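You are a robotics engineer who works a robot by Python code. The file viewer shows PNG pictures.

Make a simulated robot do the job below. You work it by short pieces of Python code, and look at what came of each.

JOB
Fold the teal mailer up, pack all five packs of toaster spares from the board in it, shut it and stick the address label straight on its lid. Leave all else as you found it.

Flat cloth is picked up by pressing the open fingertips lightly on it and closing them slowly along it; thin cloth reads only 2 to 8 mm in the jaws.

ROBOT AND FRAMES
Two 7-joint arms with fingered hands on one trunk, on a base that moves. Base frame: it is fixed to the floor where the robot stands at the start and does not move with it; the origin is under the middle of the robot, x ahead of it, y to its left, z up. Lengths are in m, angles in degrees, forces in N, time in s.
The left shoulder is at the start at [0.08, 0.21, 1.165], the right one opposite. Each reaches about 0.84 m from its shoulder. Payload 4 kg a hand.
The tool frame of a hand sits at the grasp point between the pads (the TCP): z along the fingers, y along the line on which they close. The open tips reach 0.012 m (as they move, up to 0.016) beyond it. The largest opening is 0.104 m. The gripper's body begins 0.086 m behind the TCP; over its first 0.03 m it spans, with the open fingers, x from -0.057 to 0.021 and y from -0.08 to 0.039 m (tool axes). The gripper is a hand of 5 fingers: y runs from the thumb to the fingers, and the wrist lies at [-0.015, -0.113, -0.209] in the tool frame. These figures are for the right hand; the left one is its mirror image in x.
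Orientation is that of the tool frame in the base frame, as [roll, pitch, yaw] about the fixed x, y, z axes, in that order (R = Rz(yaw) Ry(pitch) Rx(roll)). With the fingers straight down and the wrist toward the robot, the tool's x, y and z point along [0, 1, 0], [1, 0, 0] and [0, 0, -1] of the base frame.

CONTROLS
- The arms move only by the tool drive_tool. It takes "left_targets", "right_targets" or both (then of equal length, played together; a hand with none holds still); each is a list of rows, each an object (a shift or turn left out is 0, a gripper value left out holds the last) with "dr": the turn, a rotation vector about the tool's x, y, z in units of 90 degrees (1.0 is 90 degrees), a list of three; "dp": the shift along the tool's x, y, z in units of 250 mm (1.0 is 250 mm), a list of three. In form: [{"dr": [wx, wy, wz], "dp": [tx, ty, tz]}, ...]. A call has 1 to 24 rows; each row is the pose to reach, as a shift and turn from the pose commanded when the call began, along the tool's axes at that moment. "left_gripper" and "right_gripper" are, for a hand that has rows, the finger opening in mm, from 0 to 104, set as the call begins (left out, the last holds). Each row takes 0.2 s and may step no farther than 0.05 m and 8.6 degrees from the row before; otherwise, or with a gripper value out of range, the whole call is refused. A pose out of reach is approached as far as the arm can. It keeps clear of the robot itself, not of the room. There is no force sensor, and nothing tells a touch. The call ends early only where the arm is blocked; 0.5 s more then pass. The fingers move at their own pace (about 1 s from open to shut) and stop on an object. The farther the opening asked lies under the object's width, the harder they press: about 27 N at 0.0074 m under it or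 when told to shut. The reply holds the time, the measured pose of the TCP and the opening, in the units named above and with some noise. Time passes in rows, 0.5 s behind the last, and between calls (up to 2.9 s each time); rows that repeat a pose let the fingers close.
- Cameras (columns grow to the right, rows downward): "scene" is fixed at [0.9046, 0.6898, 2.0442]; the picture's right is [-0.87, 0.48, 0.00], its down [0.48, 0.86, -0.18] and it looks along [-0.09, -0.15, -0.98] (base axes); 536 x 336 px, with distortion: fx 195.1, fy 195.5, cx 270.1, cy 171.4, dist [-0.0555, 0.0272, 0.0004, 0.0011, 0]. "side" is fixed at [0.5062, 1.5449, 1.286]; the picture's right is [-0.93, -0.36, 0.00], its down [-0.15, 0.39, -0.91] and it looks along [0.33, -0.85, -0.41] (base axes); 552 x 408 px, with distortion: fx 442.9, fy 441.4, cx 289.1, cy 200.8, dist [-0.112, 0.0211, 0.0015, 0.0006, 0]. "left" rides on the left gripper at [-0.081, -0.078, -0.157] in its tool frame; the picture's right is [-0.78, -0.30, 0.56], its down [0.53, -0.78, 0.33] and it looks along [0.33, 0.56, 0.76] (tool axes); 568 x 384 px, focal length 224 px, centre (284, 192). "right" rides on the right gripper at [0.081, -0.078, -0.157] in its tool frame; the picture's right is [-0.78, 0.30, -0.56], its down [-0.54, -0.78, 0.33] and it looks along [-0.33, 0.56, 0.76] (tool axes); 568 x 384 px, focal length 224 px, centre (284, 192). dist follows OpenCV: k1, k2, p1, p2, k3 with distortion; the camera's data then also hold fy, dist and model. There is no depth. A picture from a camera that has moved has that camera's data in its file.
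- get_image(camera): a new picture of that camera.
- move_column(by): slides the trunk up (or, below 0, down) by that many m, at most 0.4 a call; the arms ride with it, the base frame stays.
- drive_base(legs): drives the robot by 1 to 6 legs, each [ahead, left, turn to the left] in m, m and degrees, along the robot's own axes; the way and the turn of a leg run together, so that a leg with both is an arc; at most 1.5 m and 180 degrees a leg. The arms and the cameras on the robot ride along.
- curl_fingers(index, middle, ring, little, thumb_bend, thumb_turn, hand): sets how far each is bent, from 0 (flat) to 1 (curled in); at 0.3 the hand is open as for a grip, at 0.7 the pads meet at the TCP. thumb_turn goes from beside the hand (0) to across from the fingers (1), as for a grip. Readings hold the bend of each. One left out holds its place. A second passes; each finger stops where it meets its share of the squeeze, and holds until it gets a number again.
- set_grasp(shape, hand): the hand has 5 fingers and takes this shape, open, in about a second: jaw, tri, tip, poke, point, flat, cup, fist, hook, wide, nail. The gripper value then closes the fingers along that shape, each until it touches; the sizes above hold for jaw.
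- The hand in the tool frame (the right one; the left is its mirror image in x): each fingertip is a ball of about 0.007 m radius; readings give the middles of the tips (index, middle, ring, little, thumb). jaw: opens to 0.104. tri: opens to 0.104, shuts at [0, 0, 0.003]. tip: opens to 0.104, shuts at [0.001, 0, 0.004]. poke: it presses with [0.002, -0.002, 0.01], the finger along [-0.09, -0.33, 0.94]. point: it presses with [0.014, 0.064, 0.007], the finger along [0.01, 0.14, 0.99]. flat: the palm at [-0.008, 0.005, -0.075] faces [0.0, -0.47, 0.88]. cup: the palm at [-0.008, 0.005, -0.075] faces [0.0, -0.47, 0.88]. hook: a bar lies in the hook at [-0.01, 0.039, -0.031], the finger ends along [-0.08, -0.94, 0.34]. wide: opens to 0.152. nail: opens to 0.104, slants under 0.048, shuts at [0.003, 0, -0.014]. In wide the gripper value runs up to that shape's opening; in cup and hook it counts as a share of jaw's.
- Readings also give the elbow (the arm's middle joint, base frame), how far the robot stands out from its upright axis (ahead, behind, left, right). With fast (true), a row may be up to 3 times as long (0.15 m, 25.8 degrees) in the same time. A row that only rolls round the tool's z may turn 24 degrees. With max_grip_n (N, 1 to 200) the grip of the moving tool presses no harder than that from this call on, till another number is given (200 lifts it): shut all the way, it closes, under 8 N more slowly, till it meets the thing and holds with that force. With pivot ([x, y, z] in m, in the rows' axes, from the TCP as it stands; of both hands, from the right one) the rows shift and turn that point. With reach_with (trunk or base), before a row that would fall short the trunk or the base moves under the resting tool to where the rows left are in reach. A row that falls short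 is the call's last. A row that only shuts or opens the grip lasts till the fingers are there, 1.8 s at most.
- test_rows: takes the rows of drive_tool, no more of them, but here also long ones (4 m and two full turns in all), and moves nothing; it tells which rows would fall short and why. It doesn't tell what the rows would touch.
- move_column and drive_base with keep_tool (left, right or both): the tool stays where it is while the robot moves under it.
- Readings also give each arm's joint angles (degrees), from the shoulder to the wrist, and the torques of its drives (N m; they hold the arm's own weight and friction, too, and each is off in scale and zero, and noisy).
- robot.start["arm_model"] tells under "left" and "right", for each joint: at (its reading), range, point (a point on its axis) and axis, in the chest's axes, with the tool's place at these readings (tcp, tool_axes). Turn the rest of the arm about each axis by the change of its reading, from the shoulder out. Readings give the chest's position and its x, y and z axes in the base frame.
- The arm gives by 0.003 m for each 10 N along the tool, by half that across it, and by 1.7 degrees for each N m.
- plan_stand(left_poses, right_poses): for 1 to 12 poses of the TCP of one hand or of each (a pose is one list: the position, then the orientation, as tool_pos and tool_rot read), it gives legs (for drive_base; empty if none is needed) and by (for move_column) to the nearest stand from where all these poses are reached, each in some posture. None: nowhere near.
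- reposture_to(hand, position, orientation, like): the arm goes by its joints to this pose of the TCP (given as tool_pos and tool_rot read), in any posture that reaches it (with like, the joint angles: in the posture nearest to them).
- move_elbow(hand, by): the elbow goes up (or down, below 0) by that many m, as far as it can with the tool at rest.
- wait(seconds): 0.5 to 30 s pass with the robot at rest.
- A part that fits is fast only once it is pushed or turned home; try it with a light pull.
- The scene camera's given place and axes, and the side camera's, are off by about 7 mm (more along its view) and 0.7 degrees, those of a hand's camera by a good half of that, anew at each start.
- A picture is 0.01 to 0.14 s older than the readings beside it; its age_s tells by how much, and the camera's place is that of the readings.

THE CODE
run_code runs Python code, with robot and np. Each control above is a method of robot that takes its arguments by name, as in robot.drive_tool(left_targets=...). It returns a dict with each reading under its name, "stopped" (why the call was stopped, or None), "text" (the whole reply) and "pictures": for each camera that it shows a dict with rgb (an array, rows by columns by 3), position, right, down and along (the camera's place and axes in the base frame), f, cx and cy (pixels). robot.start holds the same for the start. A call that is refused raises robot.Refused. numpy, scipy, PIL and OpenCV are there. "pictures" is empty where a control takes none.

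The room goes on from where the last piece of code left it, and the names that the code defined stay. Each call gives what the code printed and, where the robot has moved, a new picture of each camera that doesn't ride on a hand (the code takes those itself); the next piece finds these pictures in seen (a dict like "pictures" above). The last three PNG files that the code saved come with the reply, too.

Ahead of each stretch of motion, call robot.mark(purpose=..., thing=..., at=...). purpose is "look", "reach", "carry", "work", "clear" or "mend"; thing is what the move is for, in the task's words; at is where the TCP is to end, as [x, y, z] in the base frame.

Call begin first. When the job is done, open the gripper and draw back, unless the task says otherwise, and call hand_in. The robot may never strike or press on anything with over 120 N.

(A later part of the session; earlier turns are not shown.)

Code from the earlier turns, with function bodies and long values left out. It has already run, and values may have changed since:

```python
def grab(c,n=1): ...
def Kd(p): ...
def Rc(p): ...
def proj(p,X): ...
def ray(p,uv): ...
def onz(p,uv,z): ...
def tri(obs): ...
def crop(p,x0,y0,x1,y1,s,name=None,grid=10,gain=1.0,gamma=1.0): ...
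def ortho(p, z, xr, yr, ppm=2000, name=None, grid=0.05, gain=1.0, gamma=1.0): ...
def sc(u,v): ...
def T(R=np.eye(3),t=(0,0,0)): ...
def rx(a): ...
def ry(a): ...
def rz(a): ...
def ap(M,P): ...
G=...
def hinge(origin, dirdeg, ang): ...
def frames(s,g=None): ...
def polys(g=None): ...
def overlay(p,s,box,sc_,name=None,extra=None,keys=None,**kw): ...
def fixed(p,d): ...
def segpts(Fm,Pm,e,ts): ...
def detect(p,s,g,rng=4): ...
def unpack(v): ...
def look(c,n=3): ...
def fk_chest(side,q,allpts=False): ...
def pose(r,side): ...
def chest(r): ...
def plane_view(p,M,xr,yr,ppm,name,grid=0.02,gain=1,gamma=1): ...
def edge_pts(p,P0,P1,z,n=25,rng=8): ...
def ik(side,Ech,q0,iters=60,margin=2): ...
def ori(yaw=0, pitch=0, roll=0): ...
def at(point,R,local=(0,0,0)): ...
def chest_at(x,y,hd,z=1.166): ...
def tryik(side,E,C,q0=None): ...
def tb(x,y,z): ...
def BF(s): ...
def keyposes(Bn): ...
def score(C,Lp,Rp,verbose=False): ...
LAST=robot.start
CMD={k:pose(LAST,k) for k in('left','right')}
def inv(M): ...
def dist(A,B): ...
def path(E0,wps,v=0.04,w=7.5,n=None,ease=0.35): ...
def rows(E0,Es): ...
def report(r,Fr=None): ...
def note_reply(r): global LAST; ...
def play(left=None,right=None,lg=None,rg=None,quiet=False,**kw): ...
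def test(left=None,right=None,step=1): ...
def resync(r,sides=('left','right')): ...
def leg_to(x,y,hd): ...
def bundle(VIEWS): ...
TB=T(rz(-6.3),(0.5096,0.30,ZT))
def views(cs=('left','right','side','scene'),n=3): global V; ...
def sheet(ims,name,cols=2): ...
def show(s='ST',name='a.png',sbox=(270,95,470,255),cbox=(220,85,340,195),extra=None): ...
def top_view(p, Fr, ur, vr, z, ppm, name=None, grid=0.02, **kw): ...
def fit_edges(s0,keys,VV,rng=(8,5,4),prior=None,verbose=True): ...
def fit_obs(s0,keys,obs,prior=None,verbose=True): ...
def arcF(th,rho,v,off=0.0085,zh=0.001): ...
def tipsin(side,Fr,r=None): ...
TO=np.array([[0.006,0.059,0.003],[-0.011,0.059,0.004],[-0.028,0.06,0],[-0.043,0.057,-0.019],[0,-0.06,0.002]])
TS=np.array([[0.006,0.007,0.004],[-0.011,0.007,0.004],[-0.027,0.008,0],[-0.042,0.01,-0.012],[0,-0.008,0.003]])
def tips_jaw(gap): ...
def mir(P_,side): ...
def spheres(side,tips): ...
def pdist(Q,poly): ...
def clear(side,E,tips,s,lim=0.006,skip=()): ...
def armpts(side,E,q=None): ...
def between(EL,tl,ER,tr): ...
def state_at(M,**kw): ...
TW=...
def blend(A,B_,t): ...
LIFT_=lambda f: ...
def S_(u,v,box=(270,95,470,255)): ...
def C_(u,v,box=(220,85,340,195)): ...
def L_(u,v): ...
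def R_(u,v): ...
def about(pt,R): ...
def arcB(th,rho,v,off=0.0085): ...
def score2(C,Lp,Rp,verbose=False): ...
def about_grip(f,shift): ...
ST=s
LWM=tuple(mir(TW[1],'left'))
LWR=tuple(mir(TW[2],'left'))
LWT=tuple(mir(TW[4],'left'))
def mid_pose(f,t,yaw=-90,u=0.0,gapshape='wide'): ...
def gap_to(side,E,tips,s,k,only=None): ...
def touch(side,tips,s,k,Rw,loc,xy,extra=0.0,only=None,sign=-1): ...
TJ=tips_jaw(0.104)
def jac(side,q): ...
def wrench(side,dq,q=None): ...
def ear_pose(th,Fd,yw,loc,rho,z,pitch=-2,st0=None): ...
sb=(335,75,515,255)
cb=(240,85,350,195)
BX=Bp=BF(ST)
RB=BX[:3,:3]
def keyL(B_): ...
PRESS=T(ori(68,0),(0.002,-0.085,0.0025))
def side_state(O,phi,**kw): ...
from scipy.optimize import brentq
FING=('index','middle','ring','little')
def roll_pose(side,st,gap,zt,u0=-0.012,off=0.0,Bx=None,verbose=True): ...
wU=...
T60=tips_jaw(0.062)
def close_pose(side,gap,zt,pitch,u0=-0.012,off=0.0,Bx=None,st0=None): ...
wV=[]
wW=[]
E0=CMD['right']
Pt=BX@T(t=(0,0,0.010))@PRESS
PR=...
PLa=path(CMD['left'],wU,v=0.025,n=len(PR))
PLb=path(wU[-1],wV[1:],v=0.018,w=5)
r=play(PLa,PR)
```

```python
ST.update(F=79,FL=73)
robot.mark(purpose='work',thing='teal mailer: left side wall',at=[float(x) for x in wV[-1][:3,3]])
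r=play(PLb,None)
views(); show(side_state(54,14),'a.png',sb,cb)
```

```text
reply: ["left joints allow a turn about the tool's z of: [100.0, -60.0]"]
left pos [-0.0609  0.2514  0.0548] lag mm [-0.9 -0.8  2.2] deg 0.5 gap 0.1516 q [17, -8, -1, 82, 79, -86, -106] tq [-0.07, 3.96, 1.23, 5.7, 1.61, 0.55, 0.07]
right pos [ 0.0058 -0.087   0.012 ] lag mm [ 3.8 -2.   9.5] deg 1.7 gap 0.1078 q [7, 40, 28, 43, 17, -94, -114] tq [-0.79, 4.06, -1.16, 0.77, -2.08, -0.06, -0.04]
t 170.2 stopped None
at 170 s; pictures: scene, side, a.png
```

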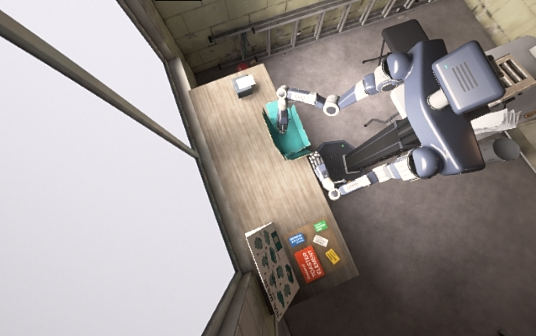

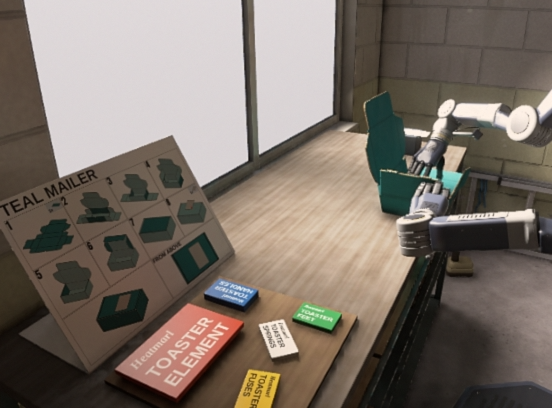

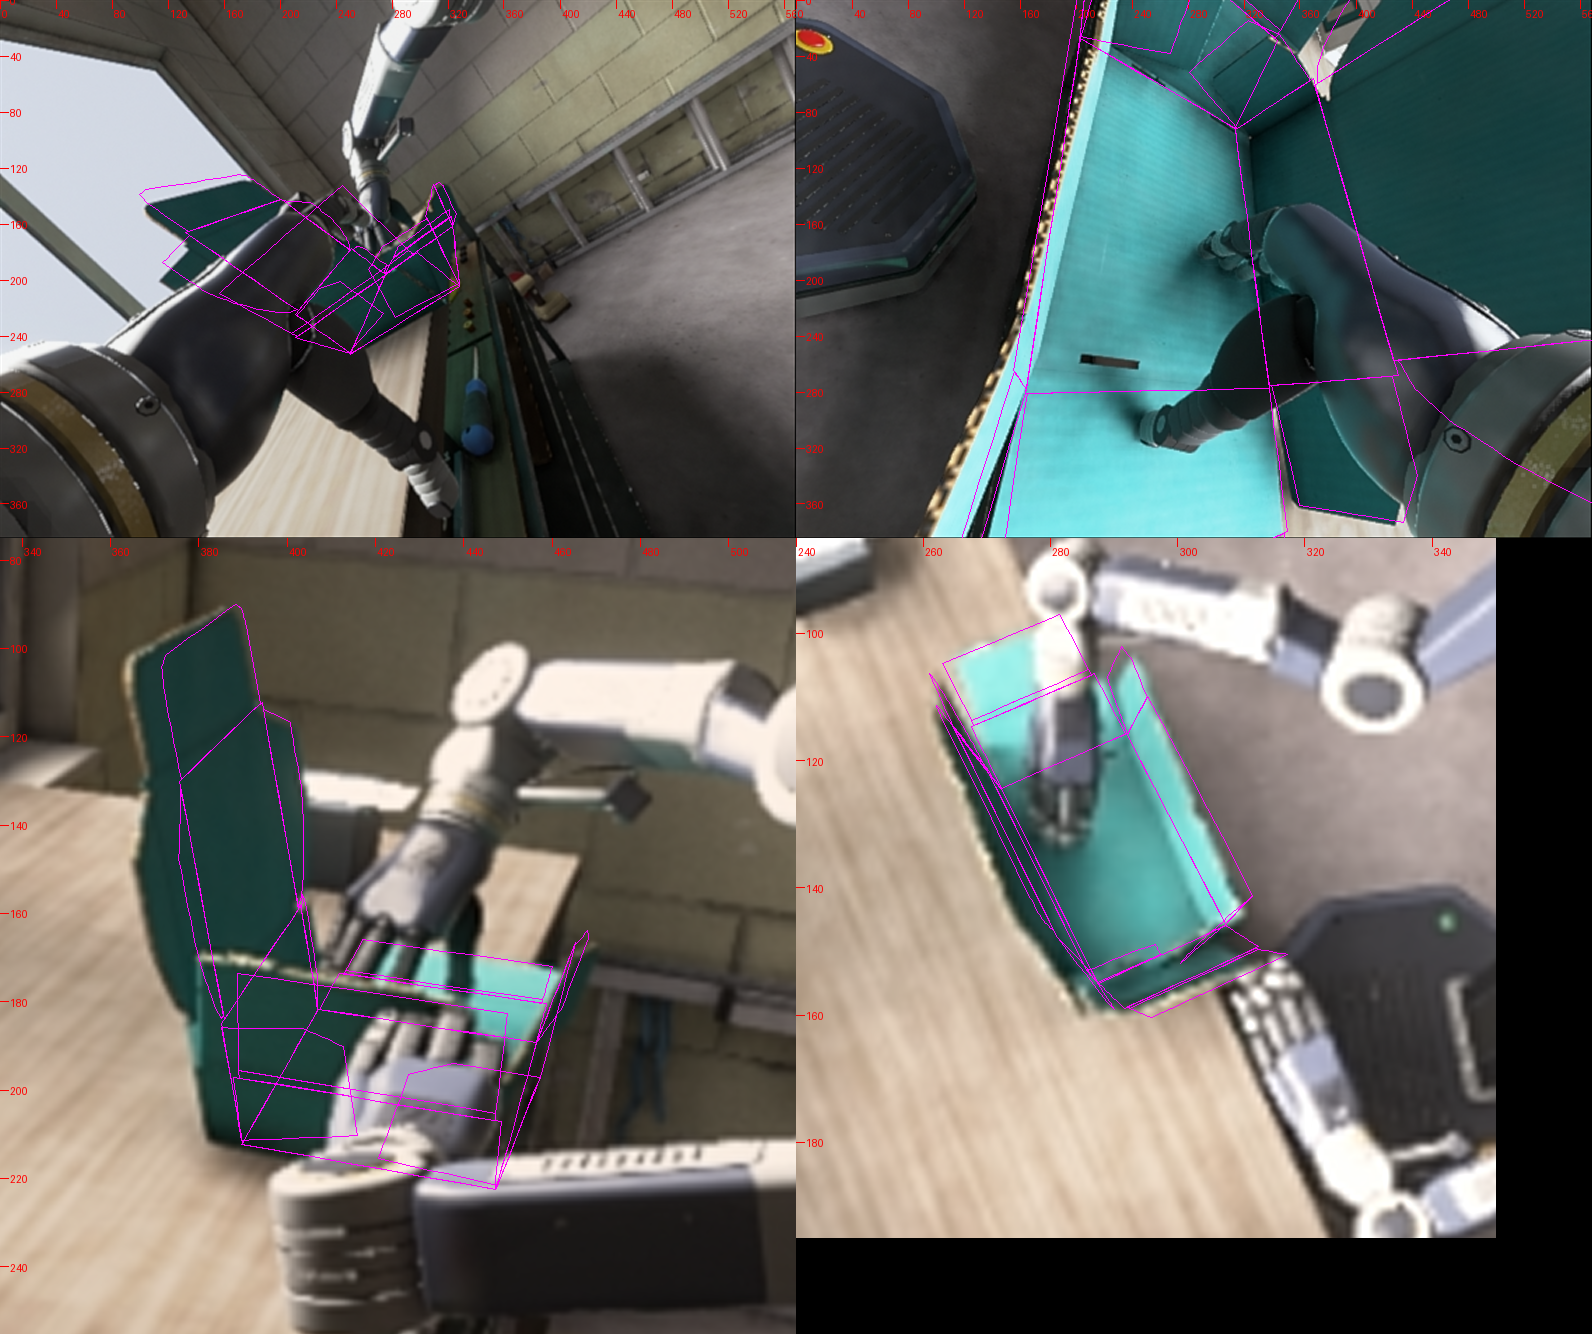

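```python
PLc,PRc,PS,PC=V['left'],V['right'],V['side'],V['scene']
sheet([crop(PLc,170,100,350,270,4.5,gamma=0.55,grid=20),crop(PS,370,160,470,225,8,gamma=0.7),crop(PC,275,130,335,175,13),crop(PRc,170,0,400,130,3.5,gamma=0.7,grid=20)],'b.png')
print(LAST['left_fingertips'],LAST['left_bend'])
```

```text
[[-0.0064, 0.0831, -0.0134], [0.0097, 0.0821, -0.0145], [0.0271, 0.0828, -0.0169], [0.0459, 0.0784, -0.0389], [-0.0009, -0.0842, -0.0156]] [0.14, 0.16, 0.13, 0.0, 0.0, 1.0]
at 170 s; pictures: b.png
```

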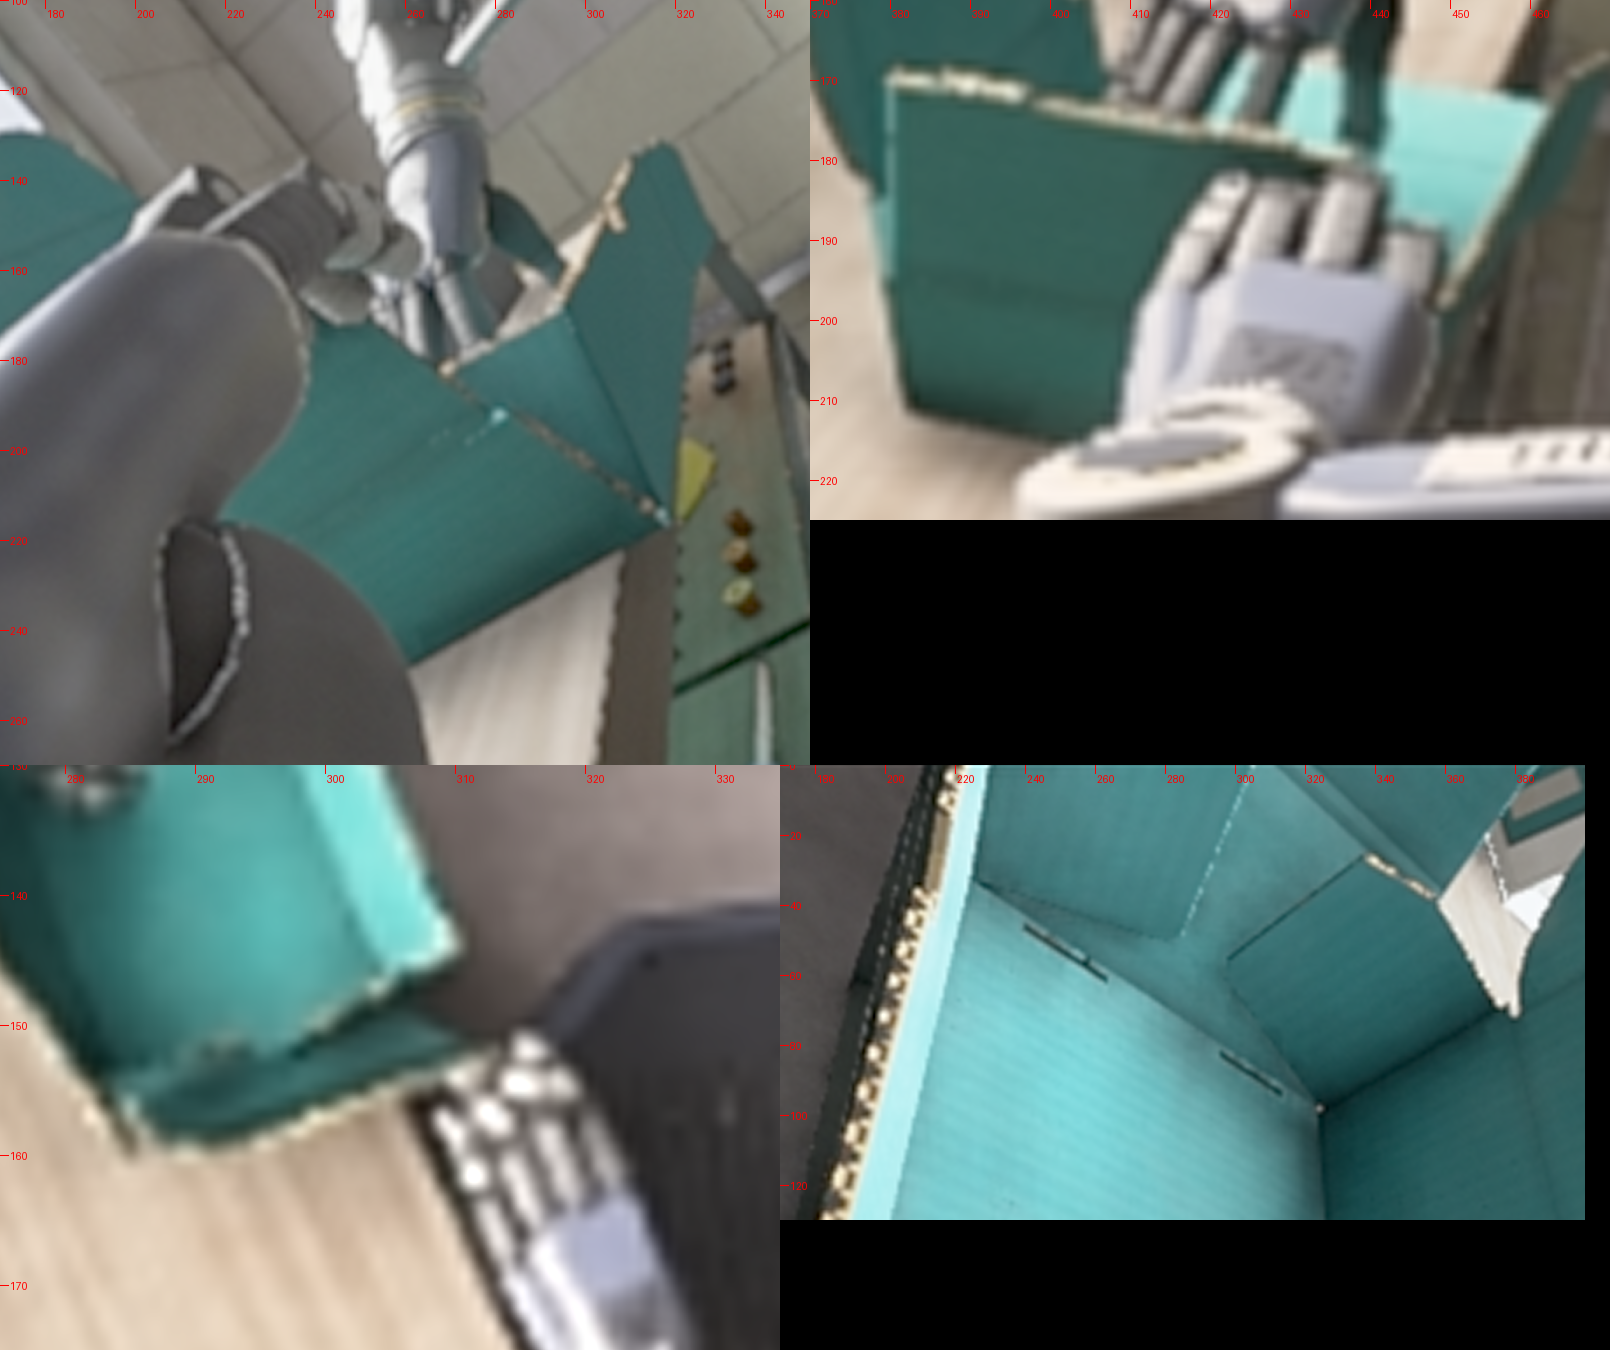

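```python
a_,b_=G['a'],G['b']
obs=[(PLc,'base',(-a_,b_),(318.5,216)),(PLc,'OL',(G['ho'],G['ao']),(280,192)),(PLc,'IL',((0,G['ai']),(G['hi'],G['ai'])),(252,172.5)),(PLc,'base',((-a_,b_),(a_,b_)),(261,247)),
     (PS,'IL',(G['hi'],-G['ai']),(379.7,169.5)),(PS,'base',(a_,b_),(382,211)),(PS,'IL',((G['hi'],-G['ai']),(G['hi'],G['ai'])),(438,179.3)),
     (PRc,'base',(a_,0.12),(324,98)),(PRc,'base',(-a_,0.12),(224,33)),(PRc,'OL',(G['ho'],-G['ao']),(358,37)),(PRc,'BL',(G['le'],-0.003),(297,56)),(PRc,'FL',(G['le'],0.003),(284,49)),(PRc,'B',(G['hb'],0.115),(379,71)),
     (PLc,'F',(G['hf'],-0.12),(294,168)),(PRc,'base',((-a_,-b_),(a_,-b_)),R_(1050,372)),(PRc,'OR',((0,G['ao']),(G['ho'],G['ao'])),R_(1285,500)),
     (PC,'IL',(G['hi'],G['ai']),(313,151.5)),(PC,'IL',(G['hi'],-G['ai']),(288,159.5))]
s=fit_obs(dict(side_state(58,14),yaw=ST['yaw']-6,x=ST['x']+0.008),['x','y','yaw','OL','SL','IL','F','FL','B','BL'],obs,prior={'SL':5,'IL':5})
show(s,'a.png',sb,cb)
Em=pose(LAST,'left'); print(ap(inv(frames(s)['IL'])@Em,LAST['left_fingertips']).round(4)); print(clear('left',Em,TW,s,lim=0.01)); print(tipsin('right',BF(s)).round(3))
```

```text
x 0.5712(0.0008) y 0.3375(0.001) yaw -7.167(0.3) OL 56.74(0.9) SL 7.602(4) IL 8.197(4) F 76.98(1) FL 80.52(2) B 72.98(1) BL 85.41(2) | res [-2.3 -0.9  0.4  0.1 -1.5  0.1  0.  -0.2  0.2  0.1  0.2  0.4  0.3 -1.1
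  0.7 -0.3  2.4  0.3  0.   0.6 -0.1  2.3 -1.1 -1.  -2.9  1.4 -0.2  0.9
  0.6  3.6  1.2]
[[ 0.0481  0.093  -0.0039]
 [ 0.049   0.077  -0.0061]
 [ 0.0519  0.0597 -0.0073]
 [ 0.0707  0.0419 -0.021 ]
 [-0.0166  0.0937 -0.1583]]
IL/middleT:-2 IL/ringT:-1 IL/middle2:3 IL/ring2:5
[[ 0.012 -0.035  0.01 ]
 [ 0.031 -0.039  0.01 ]
 [ 0.043 -0.045  0.013]
 [ 0.057 -0.053  0.033]
 [-0.022 -0.147  0.009]]
at 170 s; pictures: a.png
```

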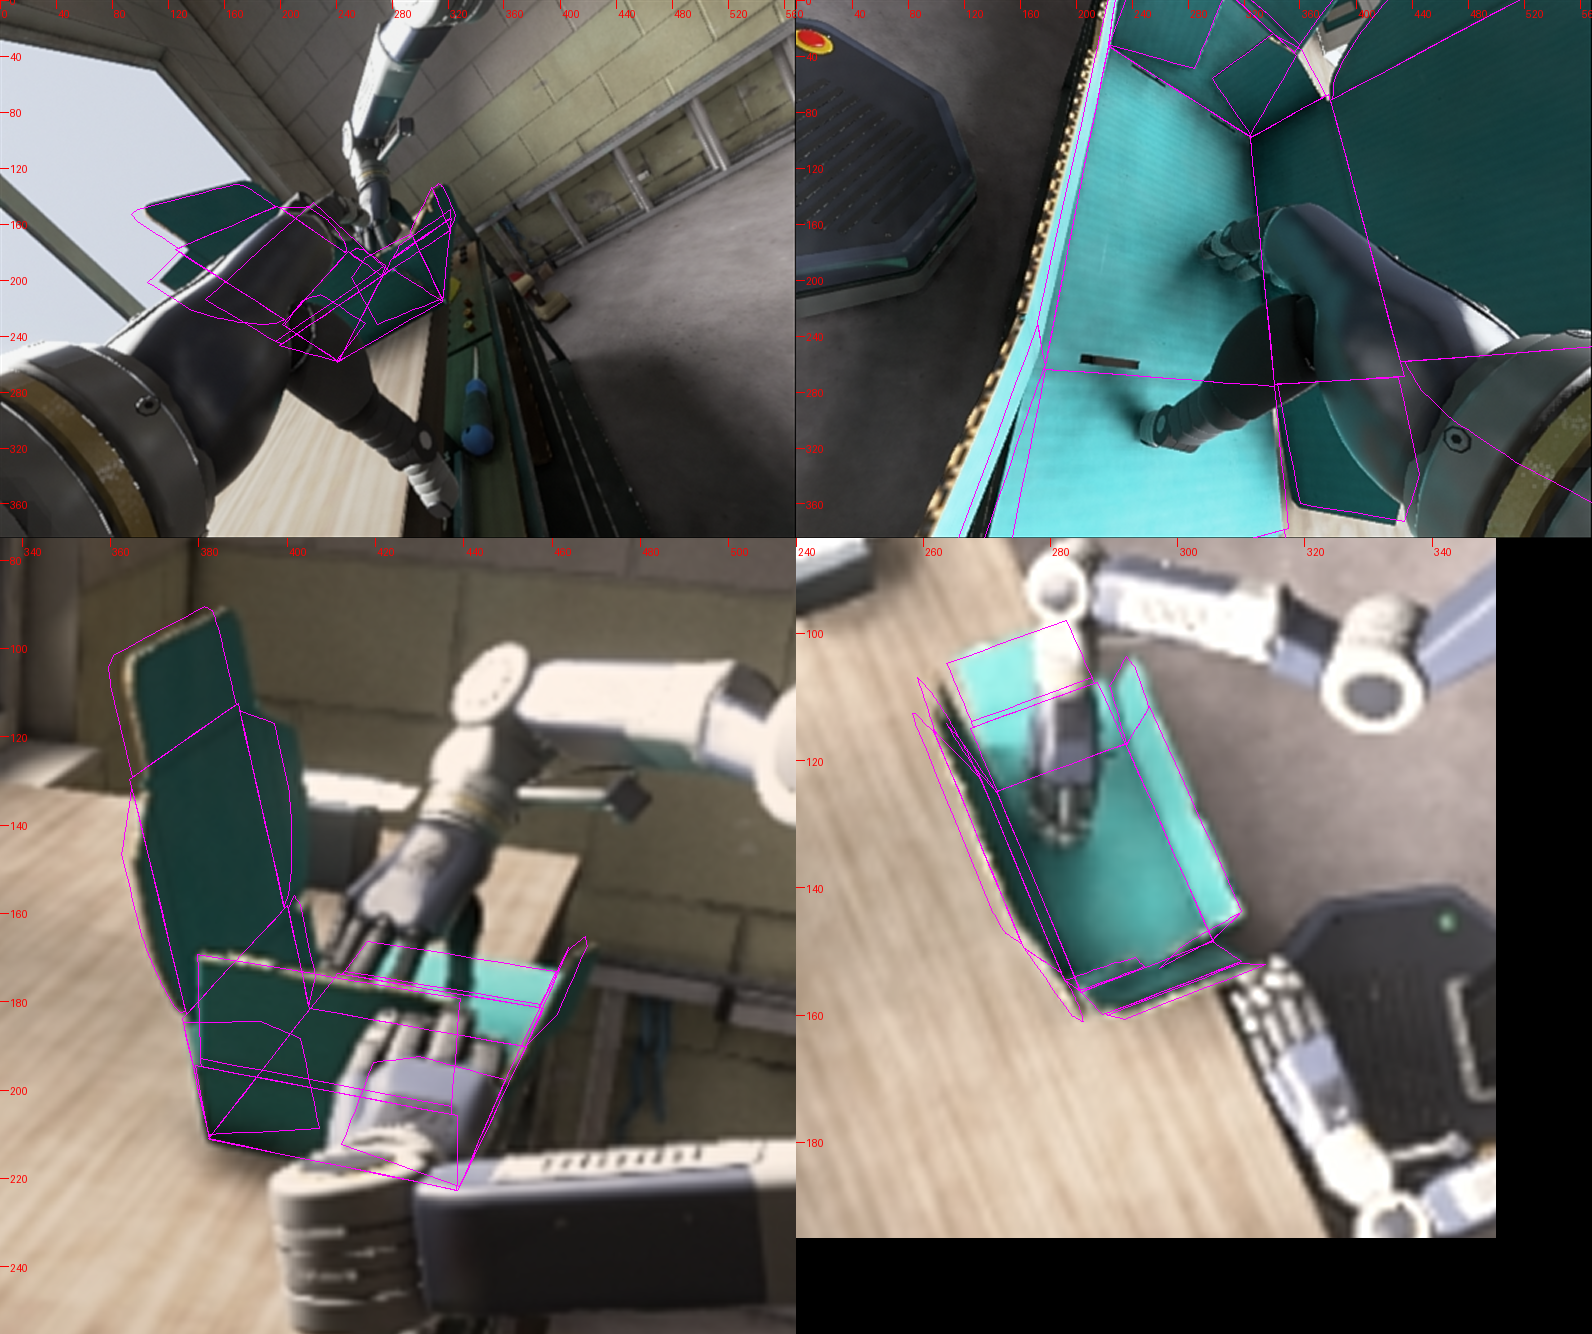

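```python
ST.update(x=s['x'],y=s['y']-0.002,yaw=s['yaw']-0.5,F=77,FL=80,B=74); BX=Bp=BF(ST); RB=BX[:3,:3]
st=dict(ST,OL=s['OL'],SL=s['SL'],IL=s['IL']); MI=frames(st)['IL']
ring=ap(CMD['left'],LWR)[0]; rb=ap(inv(BX),ring)[0]; print(rb,ap(inv(MI),ring))
wS=[BX@at(rb+[0,0,0.0],ori(-106,31),LWR),BX@at(rb+[0.04,0,0],ori(-106,31),LWR),BX@at(rb+[0.072,-0.002,0.001],ori(-93,34),LWR)]
P1=path(CMD['left'],wS,v=0.014,w=6.5,ease=0.3)
for E in P1: print(ap(inv(MI)@E,mir(TW[:4],'left')).round(4)[:,1:].tolist(),'thumb',ap(inv(TB)@E,LWT).round(3),clear('left',E,TW,st,lim=0.012,skip=('IL',)),np.round(armpts('left',E)[0]))
test(P1,None)
```

```text
[-0.059   0.1931  0.1171] [[ 0.0478  0.059  -0.0106]]
[[0.0943, -0.0113], [0.0776, -0.0103], [0.0606, -0.0111], [0.0437, -0.026]] thumb [[-0.025  0.366  0.014]]  [  17.   -5.   -0.   81.   76.  -89. -104.]
[[0.095, -0.0143], [0.0784, -0.012], [0.0614, -0.0115], [0.0431, -0.0244]] thumb [[-0.015  0.372  0.02 ]]  [  16.   -1.    0.   80.   73.  -93. -103.]
[[0.0942, -0.0171], [0.0779, -0.0135], [0.061, -0.0115], [0.0414, -0.0222]] thumb [[-0.002  0.377  0.026]]  [  15.    3.    1.   78.   70.  -98. -102.]
[[0.0921, -0.0194], [0.0762, -0.0144], [0.0595, -0.0109], [0.0387, -0.0191]] thumb [[0.013 0.38  0.031]]  [  14.    8.   -0.   75.   67. -101. -102.]
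[[0.0824, -0.0205], [0.0667, -0.0152], [0.05, -0.0113], [0.029, -0.0189]] thumb [[0.026 0.38  0.032]]  [  14.   11.   -1.   73.   66. -102. -102.]
[[0.0674, -0.0208], [0.0516, -0.0154], [0.035, -0.0116], [0.014, -0.0192]] thumb [[0.041 0.38  0.032]]  [  15.   14.   -1.   69.   66. -102. -102.]
[[0.0541, -0.0202], [0.0383, -0.0148], [0.0217, -0.0109], [0.0007, -0.0185]] thumb [[0.054 0.379 0.032]]  [  15.   16.   -1.   66.   66. -102. -103.]
[[0.0413, -0.0176], [0.0252, -0.0132], [0.0083, -0.0105], [-0.0119, -0.0197]] thumb [[0.057 0.378 0.031]]  [  15.   16.   -1.   67.   67.  -99. -102.]
[[0.0295, -0.0139], [0.0131, -0.0109], [-0.0039, -0.0095], [-0.0229, -0.0206]] thumb [[0.057 0.375 0.028]]  [  16.   14.   -1.   68.   69.  -95. -101.]
[[0.0207, -0.0104], [0.0041, -0.0085], [-0.013, -0.0084], [-0.0308, -0.0211]] thumb [[0.056 0.371 0.026]]  [  16.   12.   -1.   69.   71.  -91. -100.]
left every row is in reach
left fingertips at the last pose, as now bent (base frame): [[0.576, 0.528, 0.88], [0.591, 0.525, 0.88], [0.608, 0.524, 0.882], [0.63, 0.537, 0.898], [0.606, 0.664, 0.787]]
at 170 s; pictures: scene, side
```

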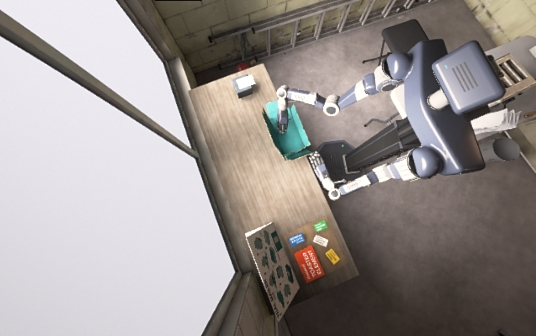

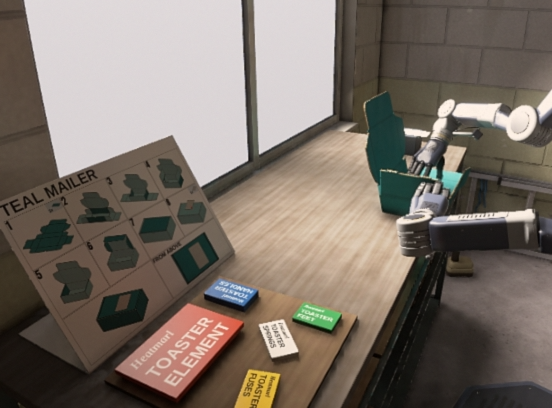

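```python
robot.mark(purpose='work',thing='teal mailer: left side wall',at=[float(x) for x in wS[-1][:3,3]])
r=play(P1,None)
views(); show(st,'a.png',sb,cb)
```

```text
reply: ["left joints allow a turn about the tool's z of: [100.0, -230.0]"]
left pos [-0.0129  0.2528  0.0616] lag mm [-1.   0.8  1.1] deg 0.5 gap 0.1516 q [14, 11, 1, 71, 70, -91, -100] tq [-0.94, 6.53, 0.51, 5.41, 1.34, -0.33, -0.13]
right pos [-0.0025 -0.0889  0.0122] lag mm [2.8 0.2 9.7] deg 1.7 gap 0.095 q [7, 40, 28, 43, 18, -94, -114] tq [0.65, 4.16, -0.9, 1.07, -2.69, 0.61, 0.15]
t 173.5 stopped None
at 174 s; pictures: scene, side, a.png
```

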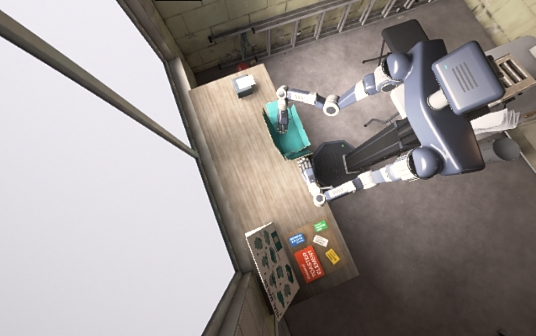

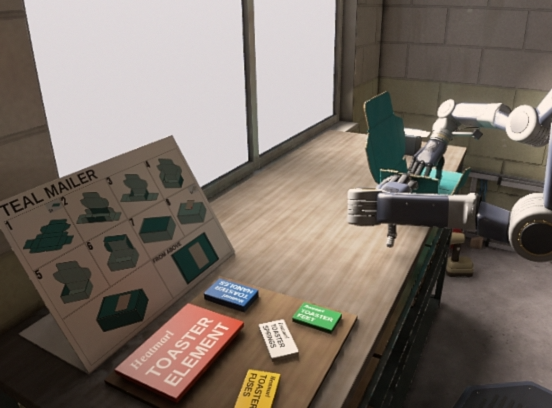

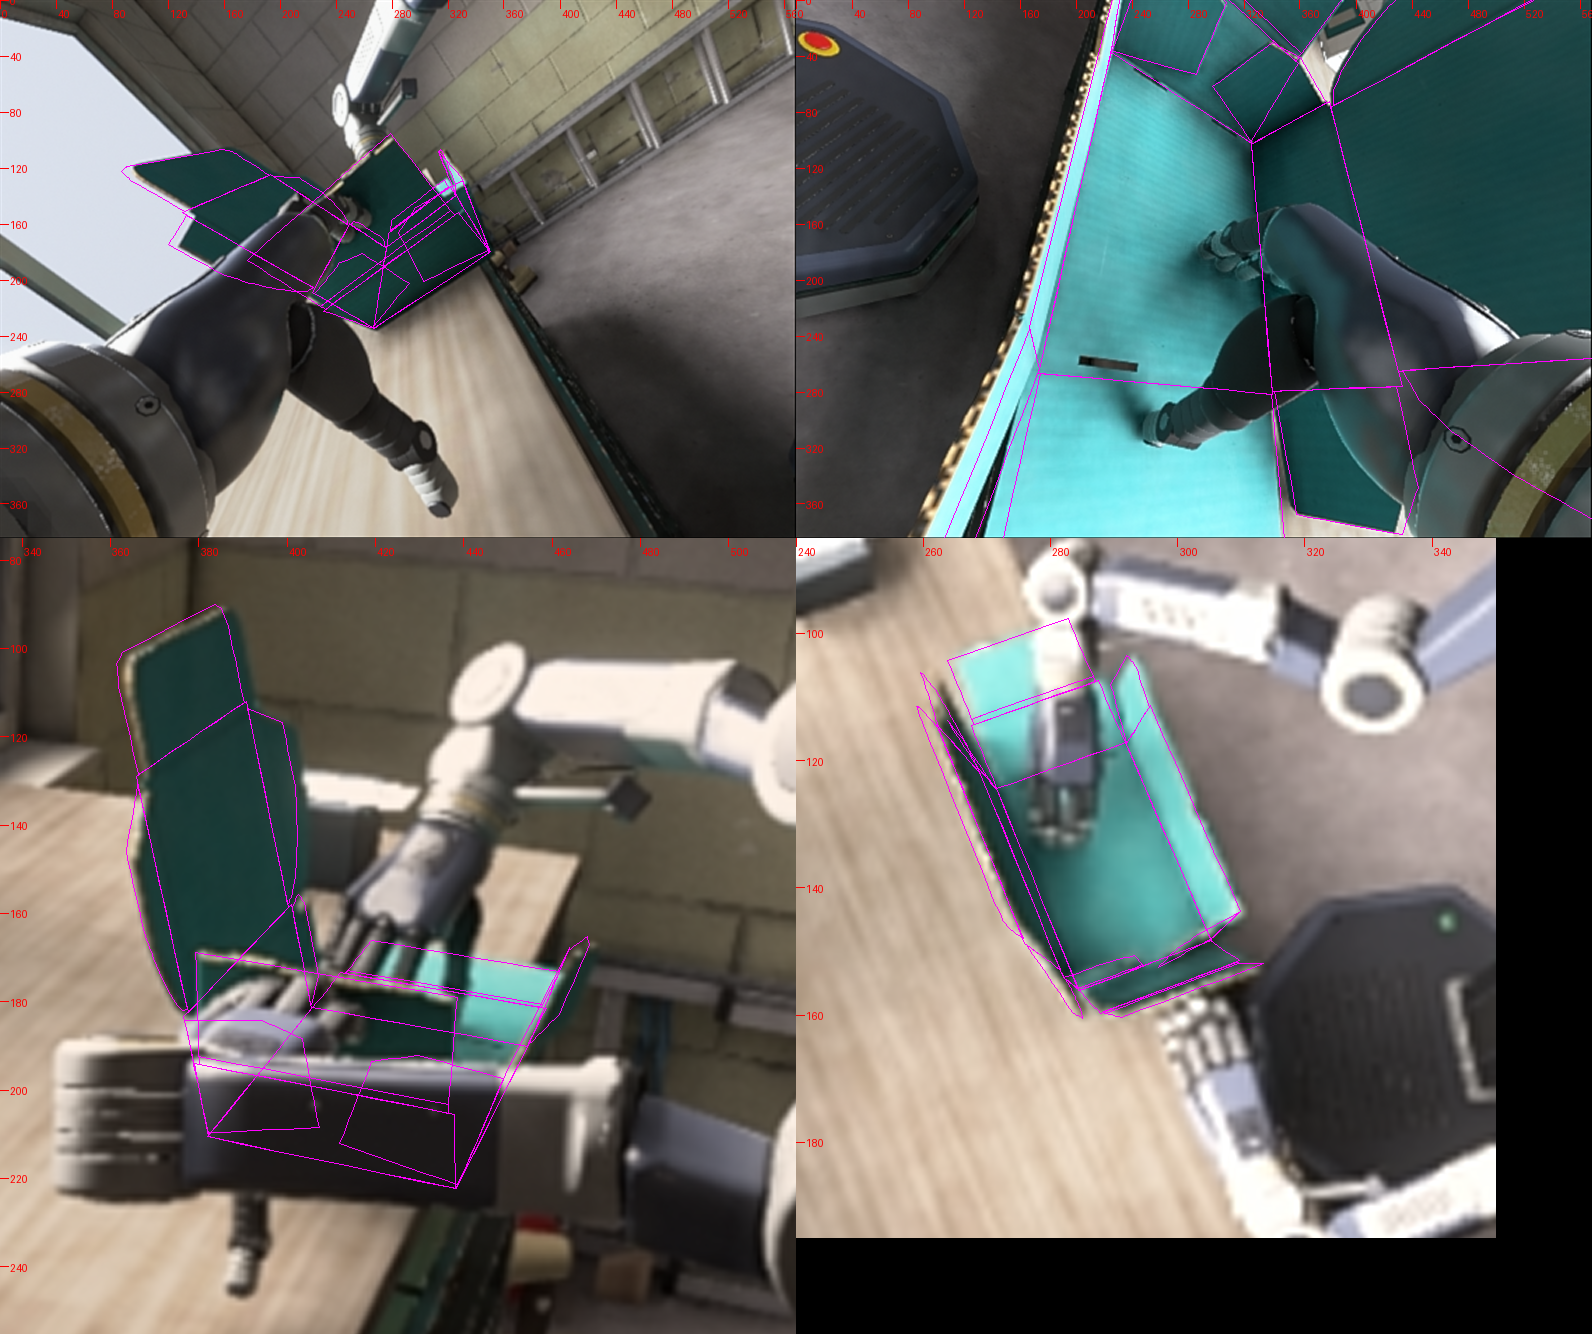

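```python
ST.update(y=s['y']-0.0005); BX=Bp=BF(ST); RB=BX[:3,:3]
M62=mir(T60[1],'left')
wW=[]
for O,phi,pt,d in((68,17,44,0.047),(79,19,51,0.047),(89,26,57,0.047)):
    st=side_state(O,phi); E,n,c=touch('left',T60,st,'IL',RB@ori(-90,pt),M62,(d,0.001)); wW.append(E); print('TCP',ap(inv(BX),E[:3,3]).round(3),clear('left',E,T60,st,lim=0.012,skip=('IL',)))
RS=dict(F=80,B=78,FL=90,BL=90)
wX=[roll_pose('left',side_state(90,phi,**RS),0.062,zt,off=0.001) for phi,zt in((45,0.06),(62,0.057))]
Pa=path(CMD['left'],[wW[0]],n=6,ease=0.0)
Pb=path(wW[0],wW[1:]+wX,v=0.014,w=5,ease=0.15); print(len(Pb))
test(Pa+Pb,None)
robot.mark(purpose='work',thing='teal mailer: left side wall',at=[float(x) for x in wX[-1][:3,3]])
r=play(Pa+Pb,None,lg=62)
print(tipsin('left',BX).round(3))
views(); show(side_state(90,62,**RS),'a.png',sb,cb)
```

```text
TCP [[-0.012  0.199  0.108]] 
TCP [[-0.012  0.169  0.11 ]] 
TCP [[-0.012  0.137  0.107]] 
phi  45 gap 62 pitch  60.4 middleT [ 0.046  0.001 -0.008] tip [[-0.001  0.092  0.127]] OL/thumbT:1 FL/thumbT:3 [  -2.   15.   -2.   52.  104.  -78. -116.]
phi  62 gap 62 pitch  51.0 middleT [ 0.045  0.001 -0.009] tip [[-0.001  0.082  0.116]] OL/thumbT:1 FL/thumbT:3 [  -2.   14.   -4.   60.   94.  -71. -106.]
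9
left every row is in reach
left fingertips at the last pose, as now bent (base frame): [[0.563, 0.41, 0.926], [0.58, 0.407, 0.926], [0.597, 0.407, 0.929], [0.617, 0.425, 0.938], [0.582, 0.514, 0.797]]
reply: ["left joints allow a turn about the tool's z of: [100.0, -60.0]"]
left pos [-0.013   0.1119  0.0925] lag mm [-1.  -0.1  0.8] deg 0.4 gap 0.0617 q [-2, 13, -4, 61, 94, -72, -106] tq [-0.44, 6.52, 1.22, 4.85, 0.63, -0.07, -0.19]
right pos [-0.0028 -0.0906  0.0122] lag mm [ 2.3 -0.   9.7] deg 1.8 gap 0.1077 q [7, 40, 28, 43, 18, -94, -114] tq [0.67, 4.42, -0.73, 1.15, -2.57, 0.71, 0.12]
t 177.8 stopped None
[[-0.019  0.085  0.12 ]
 [-0.003  0.084  0.121]
 [ 0.015  0.088  0.122]
 [ 0.029  0.095  0.132]
 [-0.013  0.134  0.06 ]]
at 178 s; pictures: scene, side, a.png
```

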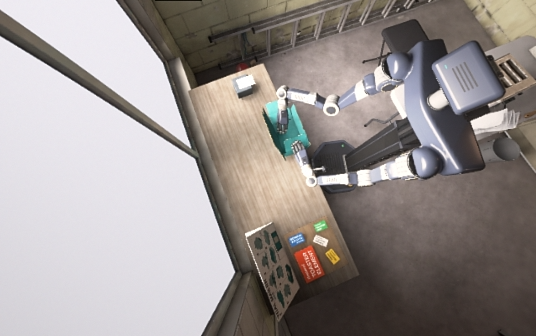

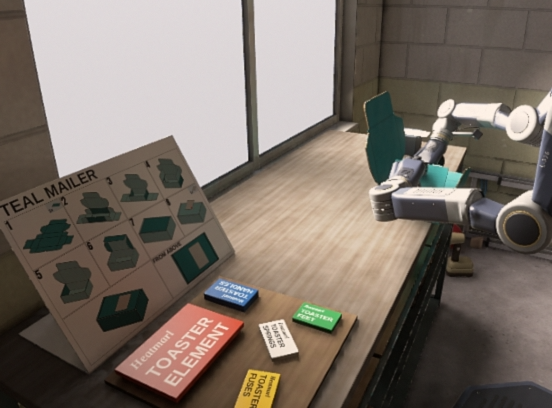

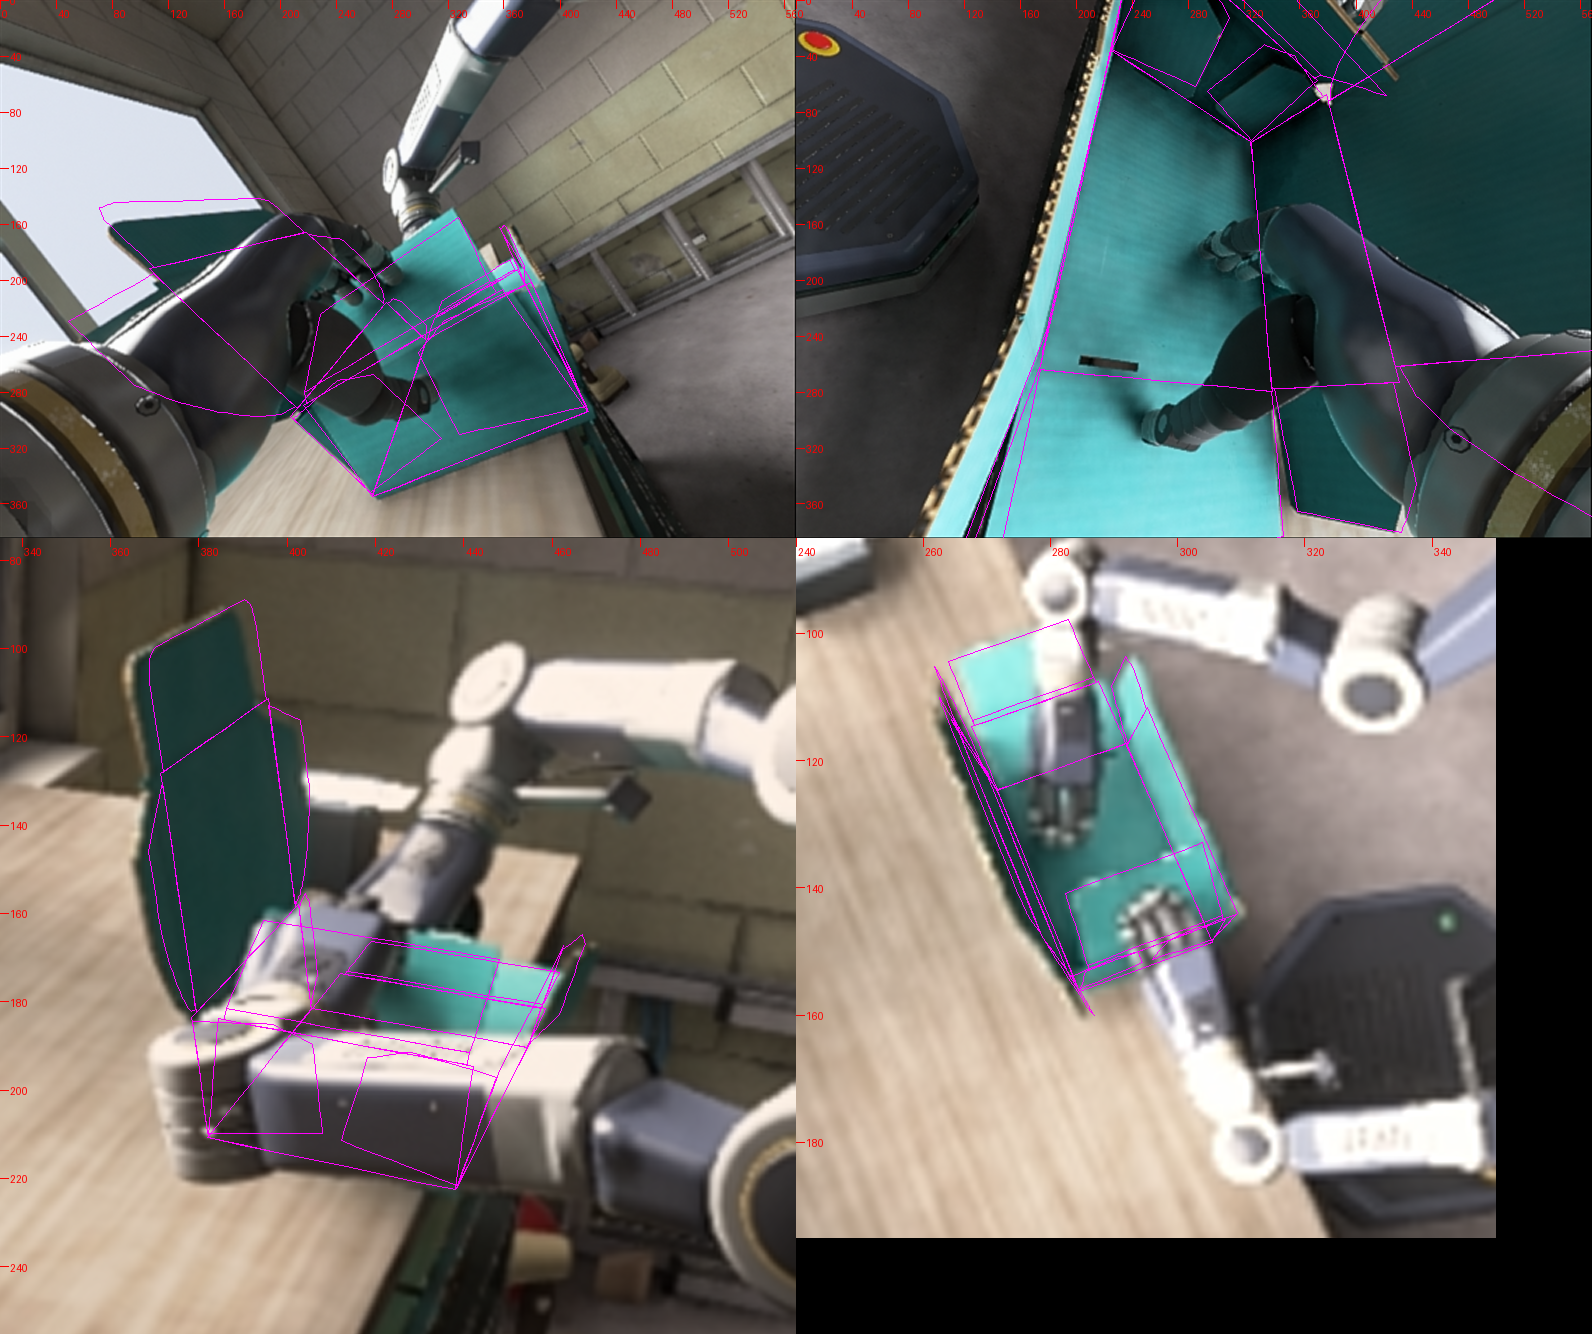

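```python
print(LAST['left_fingertips'],LAST['left_bend']); print(T60)
PLc,PRc=V['left'],V['right']
sheet([crop(PRc,200,0,440,130,5,gamma=0.5,grid=20),crop(PLc,190,130,440,370,4.8,gamma=0.6,grid=20)],'b.png',cols=1)
```

```text
[[-0.0057, 0.0383, 0.0042], [0.0105, 0.0397, 0.004], [0.0278, 0.0384, 0.0003], [0.0418, 0.0414, -0.0114], [-0.0006, -0.0386, 0.0031]] [0.46, 0.45, 0.46, 0.46, 0.47, 0.99]
[[ 0.006   0.038   0.0073]
 [-0.011   0.038   0.0079]
 [-0.0276  0.039   0.0039]
 [-0.0426  0.038  -0.0123]
 [ 0.     -0.039   0.0063]]
at 178 s; pictures: b.png
```

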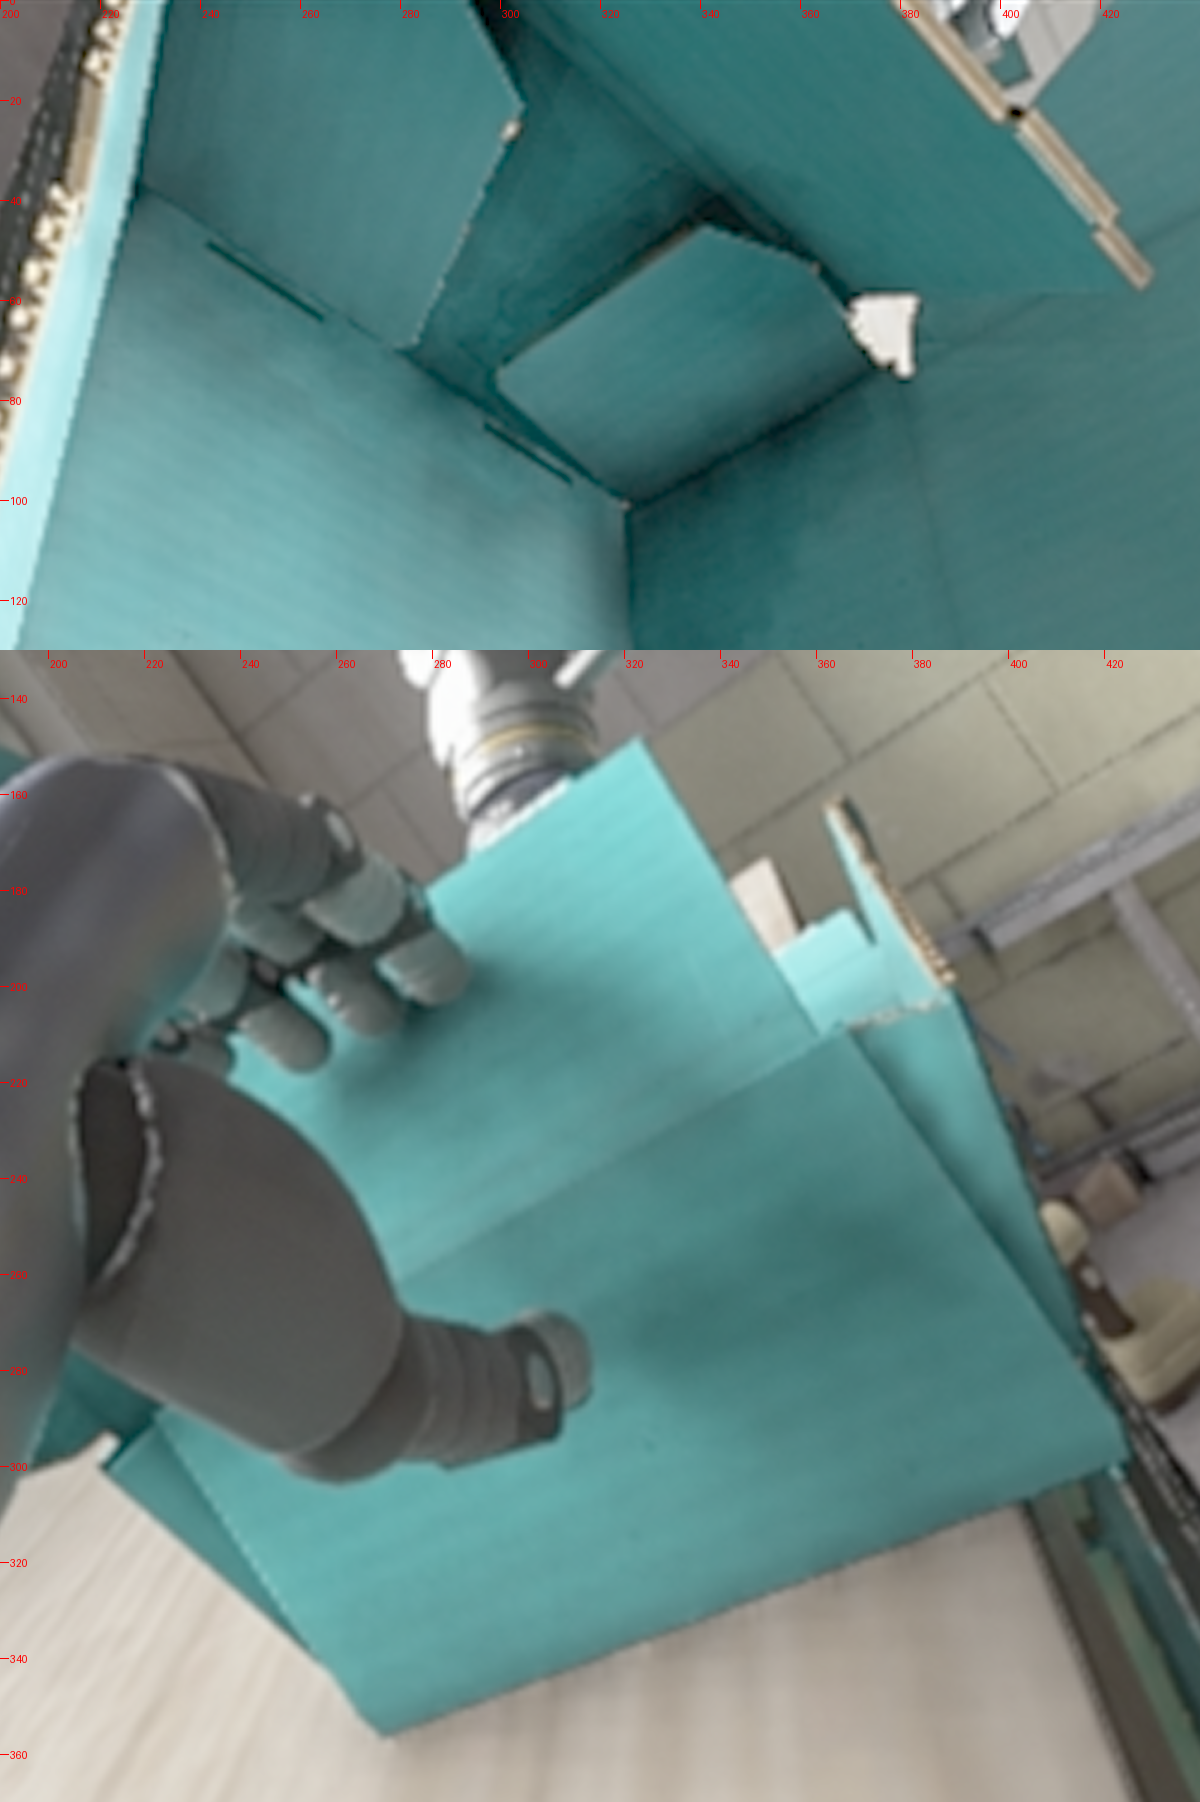

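```python
def tips_jaw(gap):
    t=gap/0.104; P_=TS*(1-t)+TO*t; P_[3,2]+=0.004*4*t*(1-t); return P_
T60=tips_jaw(0.062); print(T60)
obs=[(PLc,'OL',(0,-G['ao']),(270,355)),(PLc,'OL',(0,G['ao']),(424,298)),(PLc,'OL',(G['ho'],G['ao']),(367,208.5)),(PLc,'OL',(G['ho'],-G['ao']),(223,290)),(PLc,'IL',(G['hi'],G['ai']),(323,148)),
     (PLc,'F',(G['hf'],-0.12),(388,201)),(PLc,'B',(G['hb'],0.12),(212,299)),(PRc,'base',(a_,0.12),(325,101)),(PRc,'base',(-a_,0.12),(227,37)),(PRc,'BL',(G['le'],-0.003),(299,75)),(PRc,'FL',(G['le'],0.003),(282,69)),(PRc,'IL',(G['hi'],-G['ai']),(429,56))]
s=fit_obs(side_state(91,55,**RS),['x','y','yaw','OL','SL','IL','F','FL','B','BL'],obs,prior={'SL':5,'IL':5})
print(ap(inv(BX),(s['x'],s['y'],0.76)),s['yaw']-ST['yaw'])
```

```text
[[ 0.006   0.038   0.0034]
 [-0.011   0.038   0.004 ]
 [-0.0276  0.039   0.    ]
 [-0.0426  0.038  -0.0123]
 [ 0.     -0.039   0.0024]]
x 0.5671(0.001) y 0.3399(0.0007) yaw -9.466(0.5) OL 90.36(1) SL 27.25(4) IL 26.95(4) F 76.39(0.7) FL 110.1(2) B 74.46(1) BL 106.8(1) | res [-3.3 -0.5 -1.1  0.1 -6.9 -0.3 -5.4 -1.3  1.4 -1.1 -0.3 -3.7 -5.9  0.1
 -0.3  0.7 -2.1 -3.  -1.2  0.1 -0.1 -0.1 -0.5 -0.3]
[[-0.0045  0.0024 -0.0005]] -1.7988668974316582
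at 178 s; pictures: none, as the robot has not moved
```

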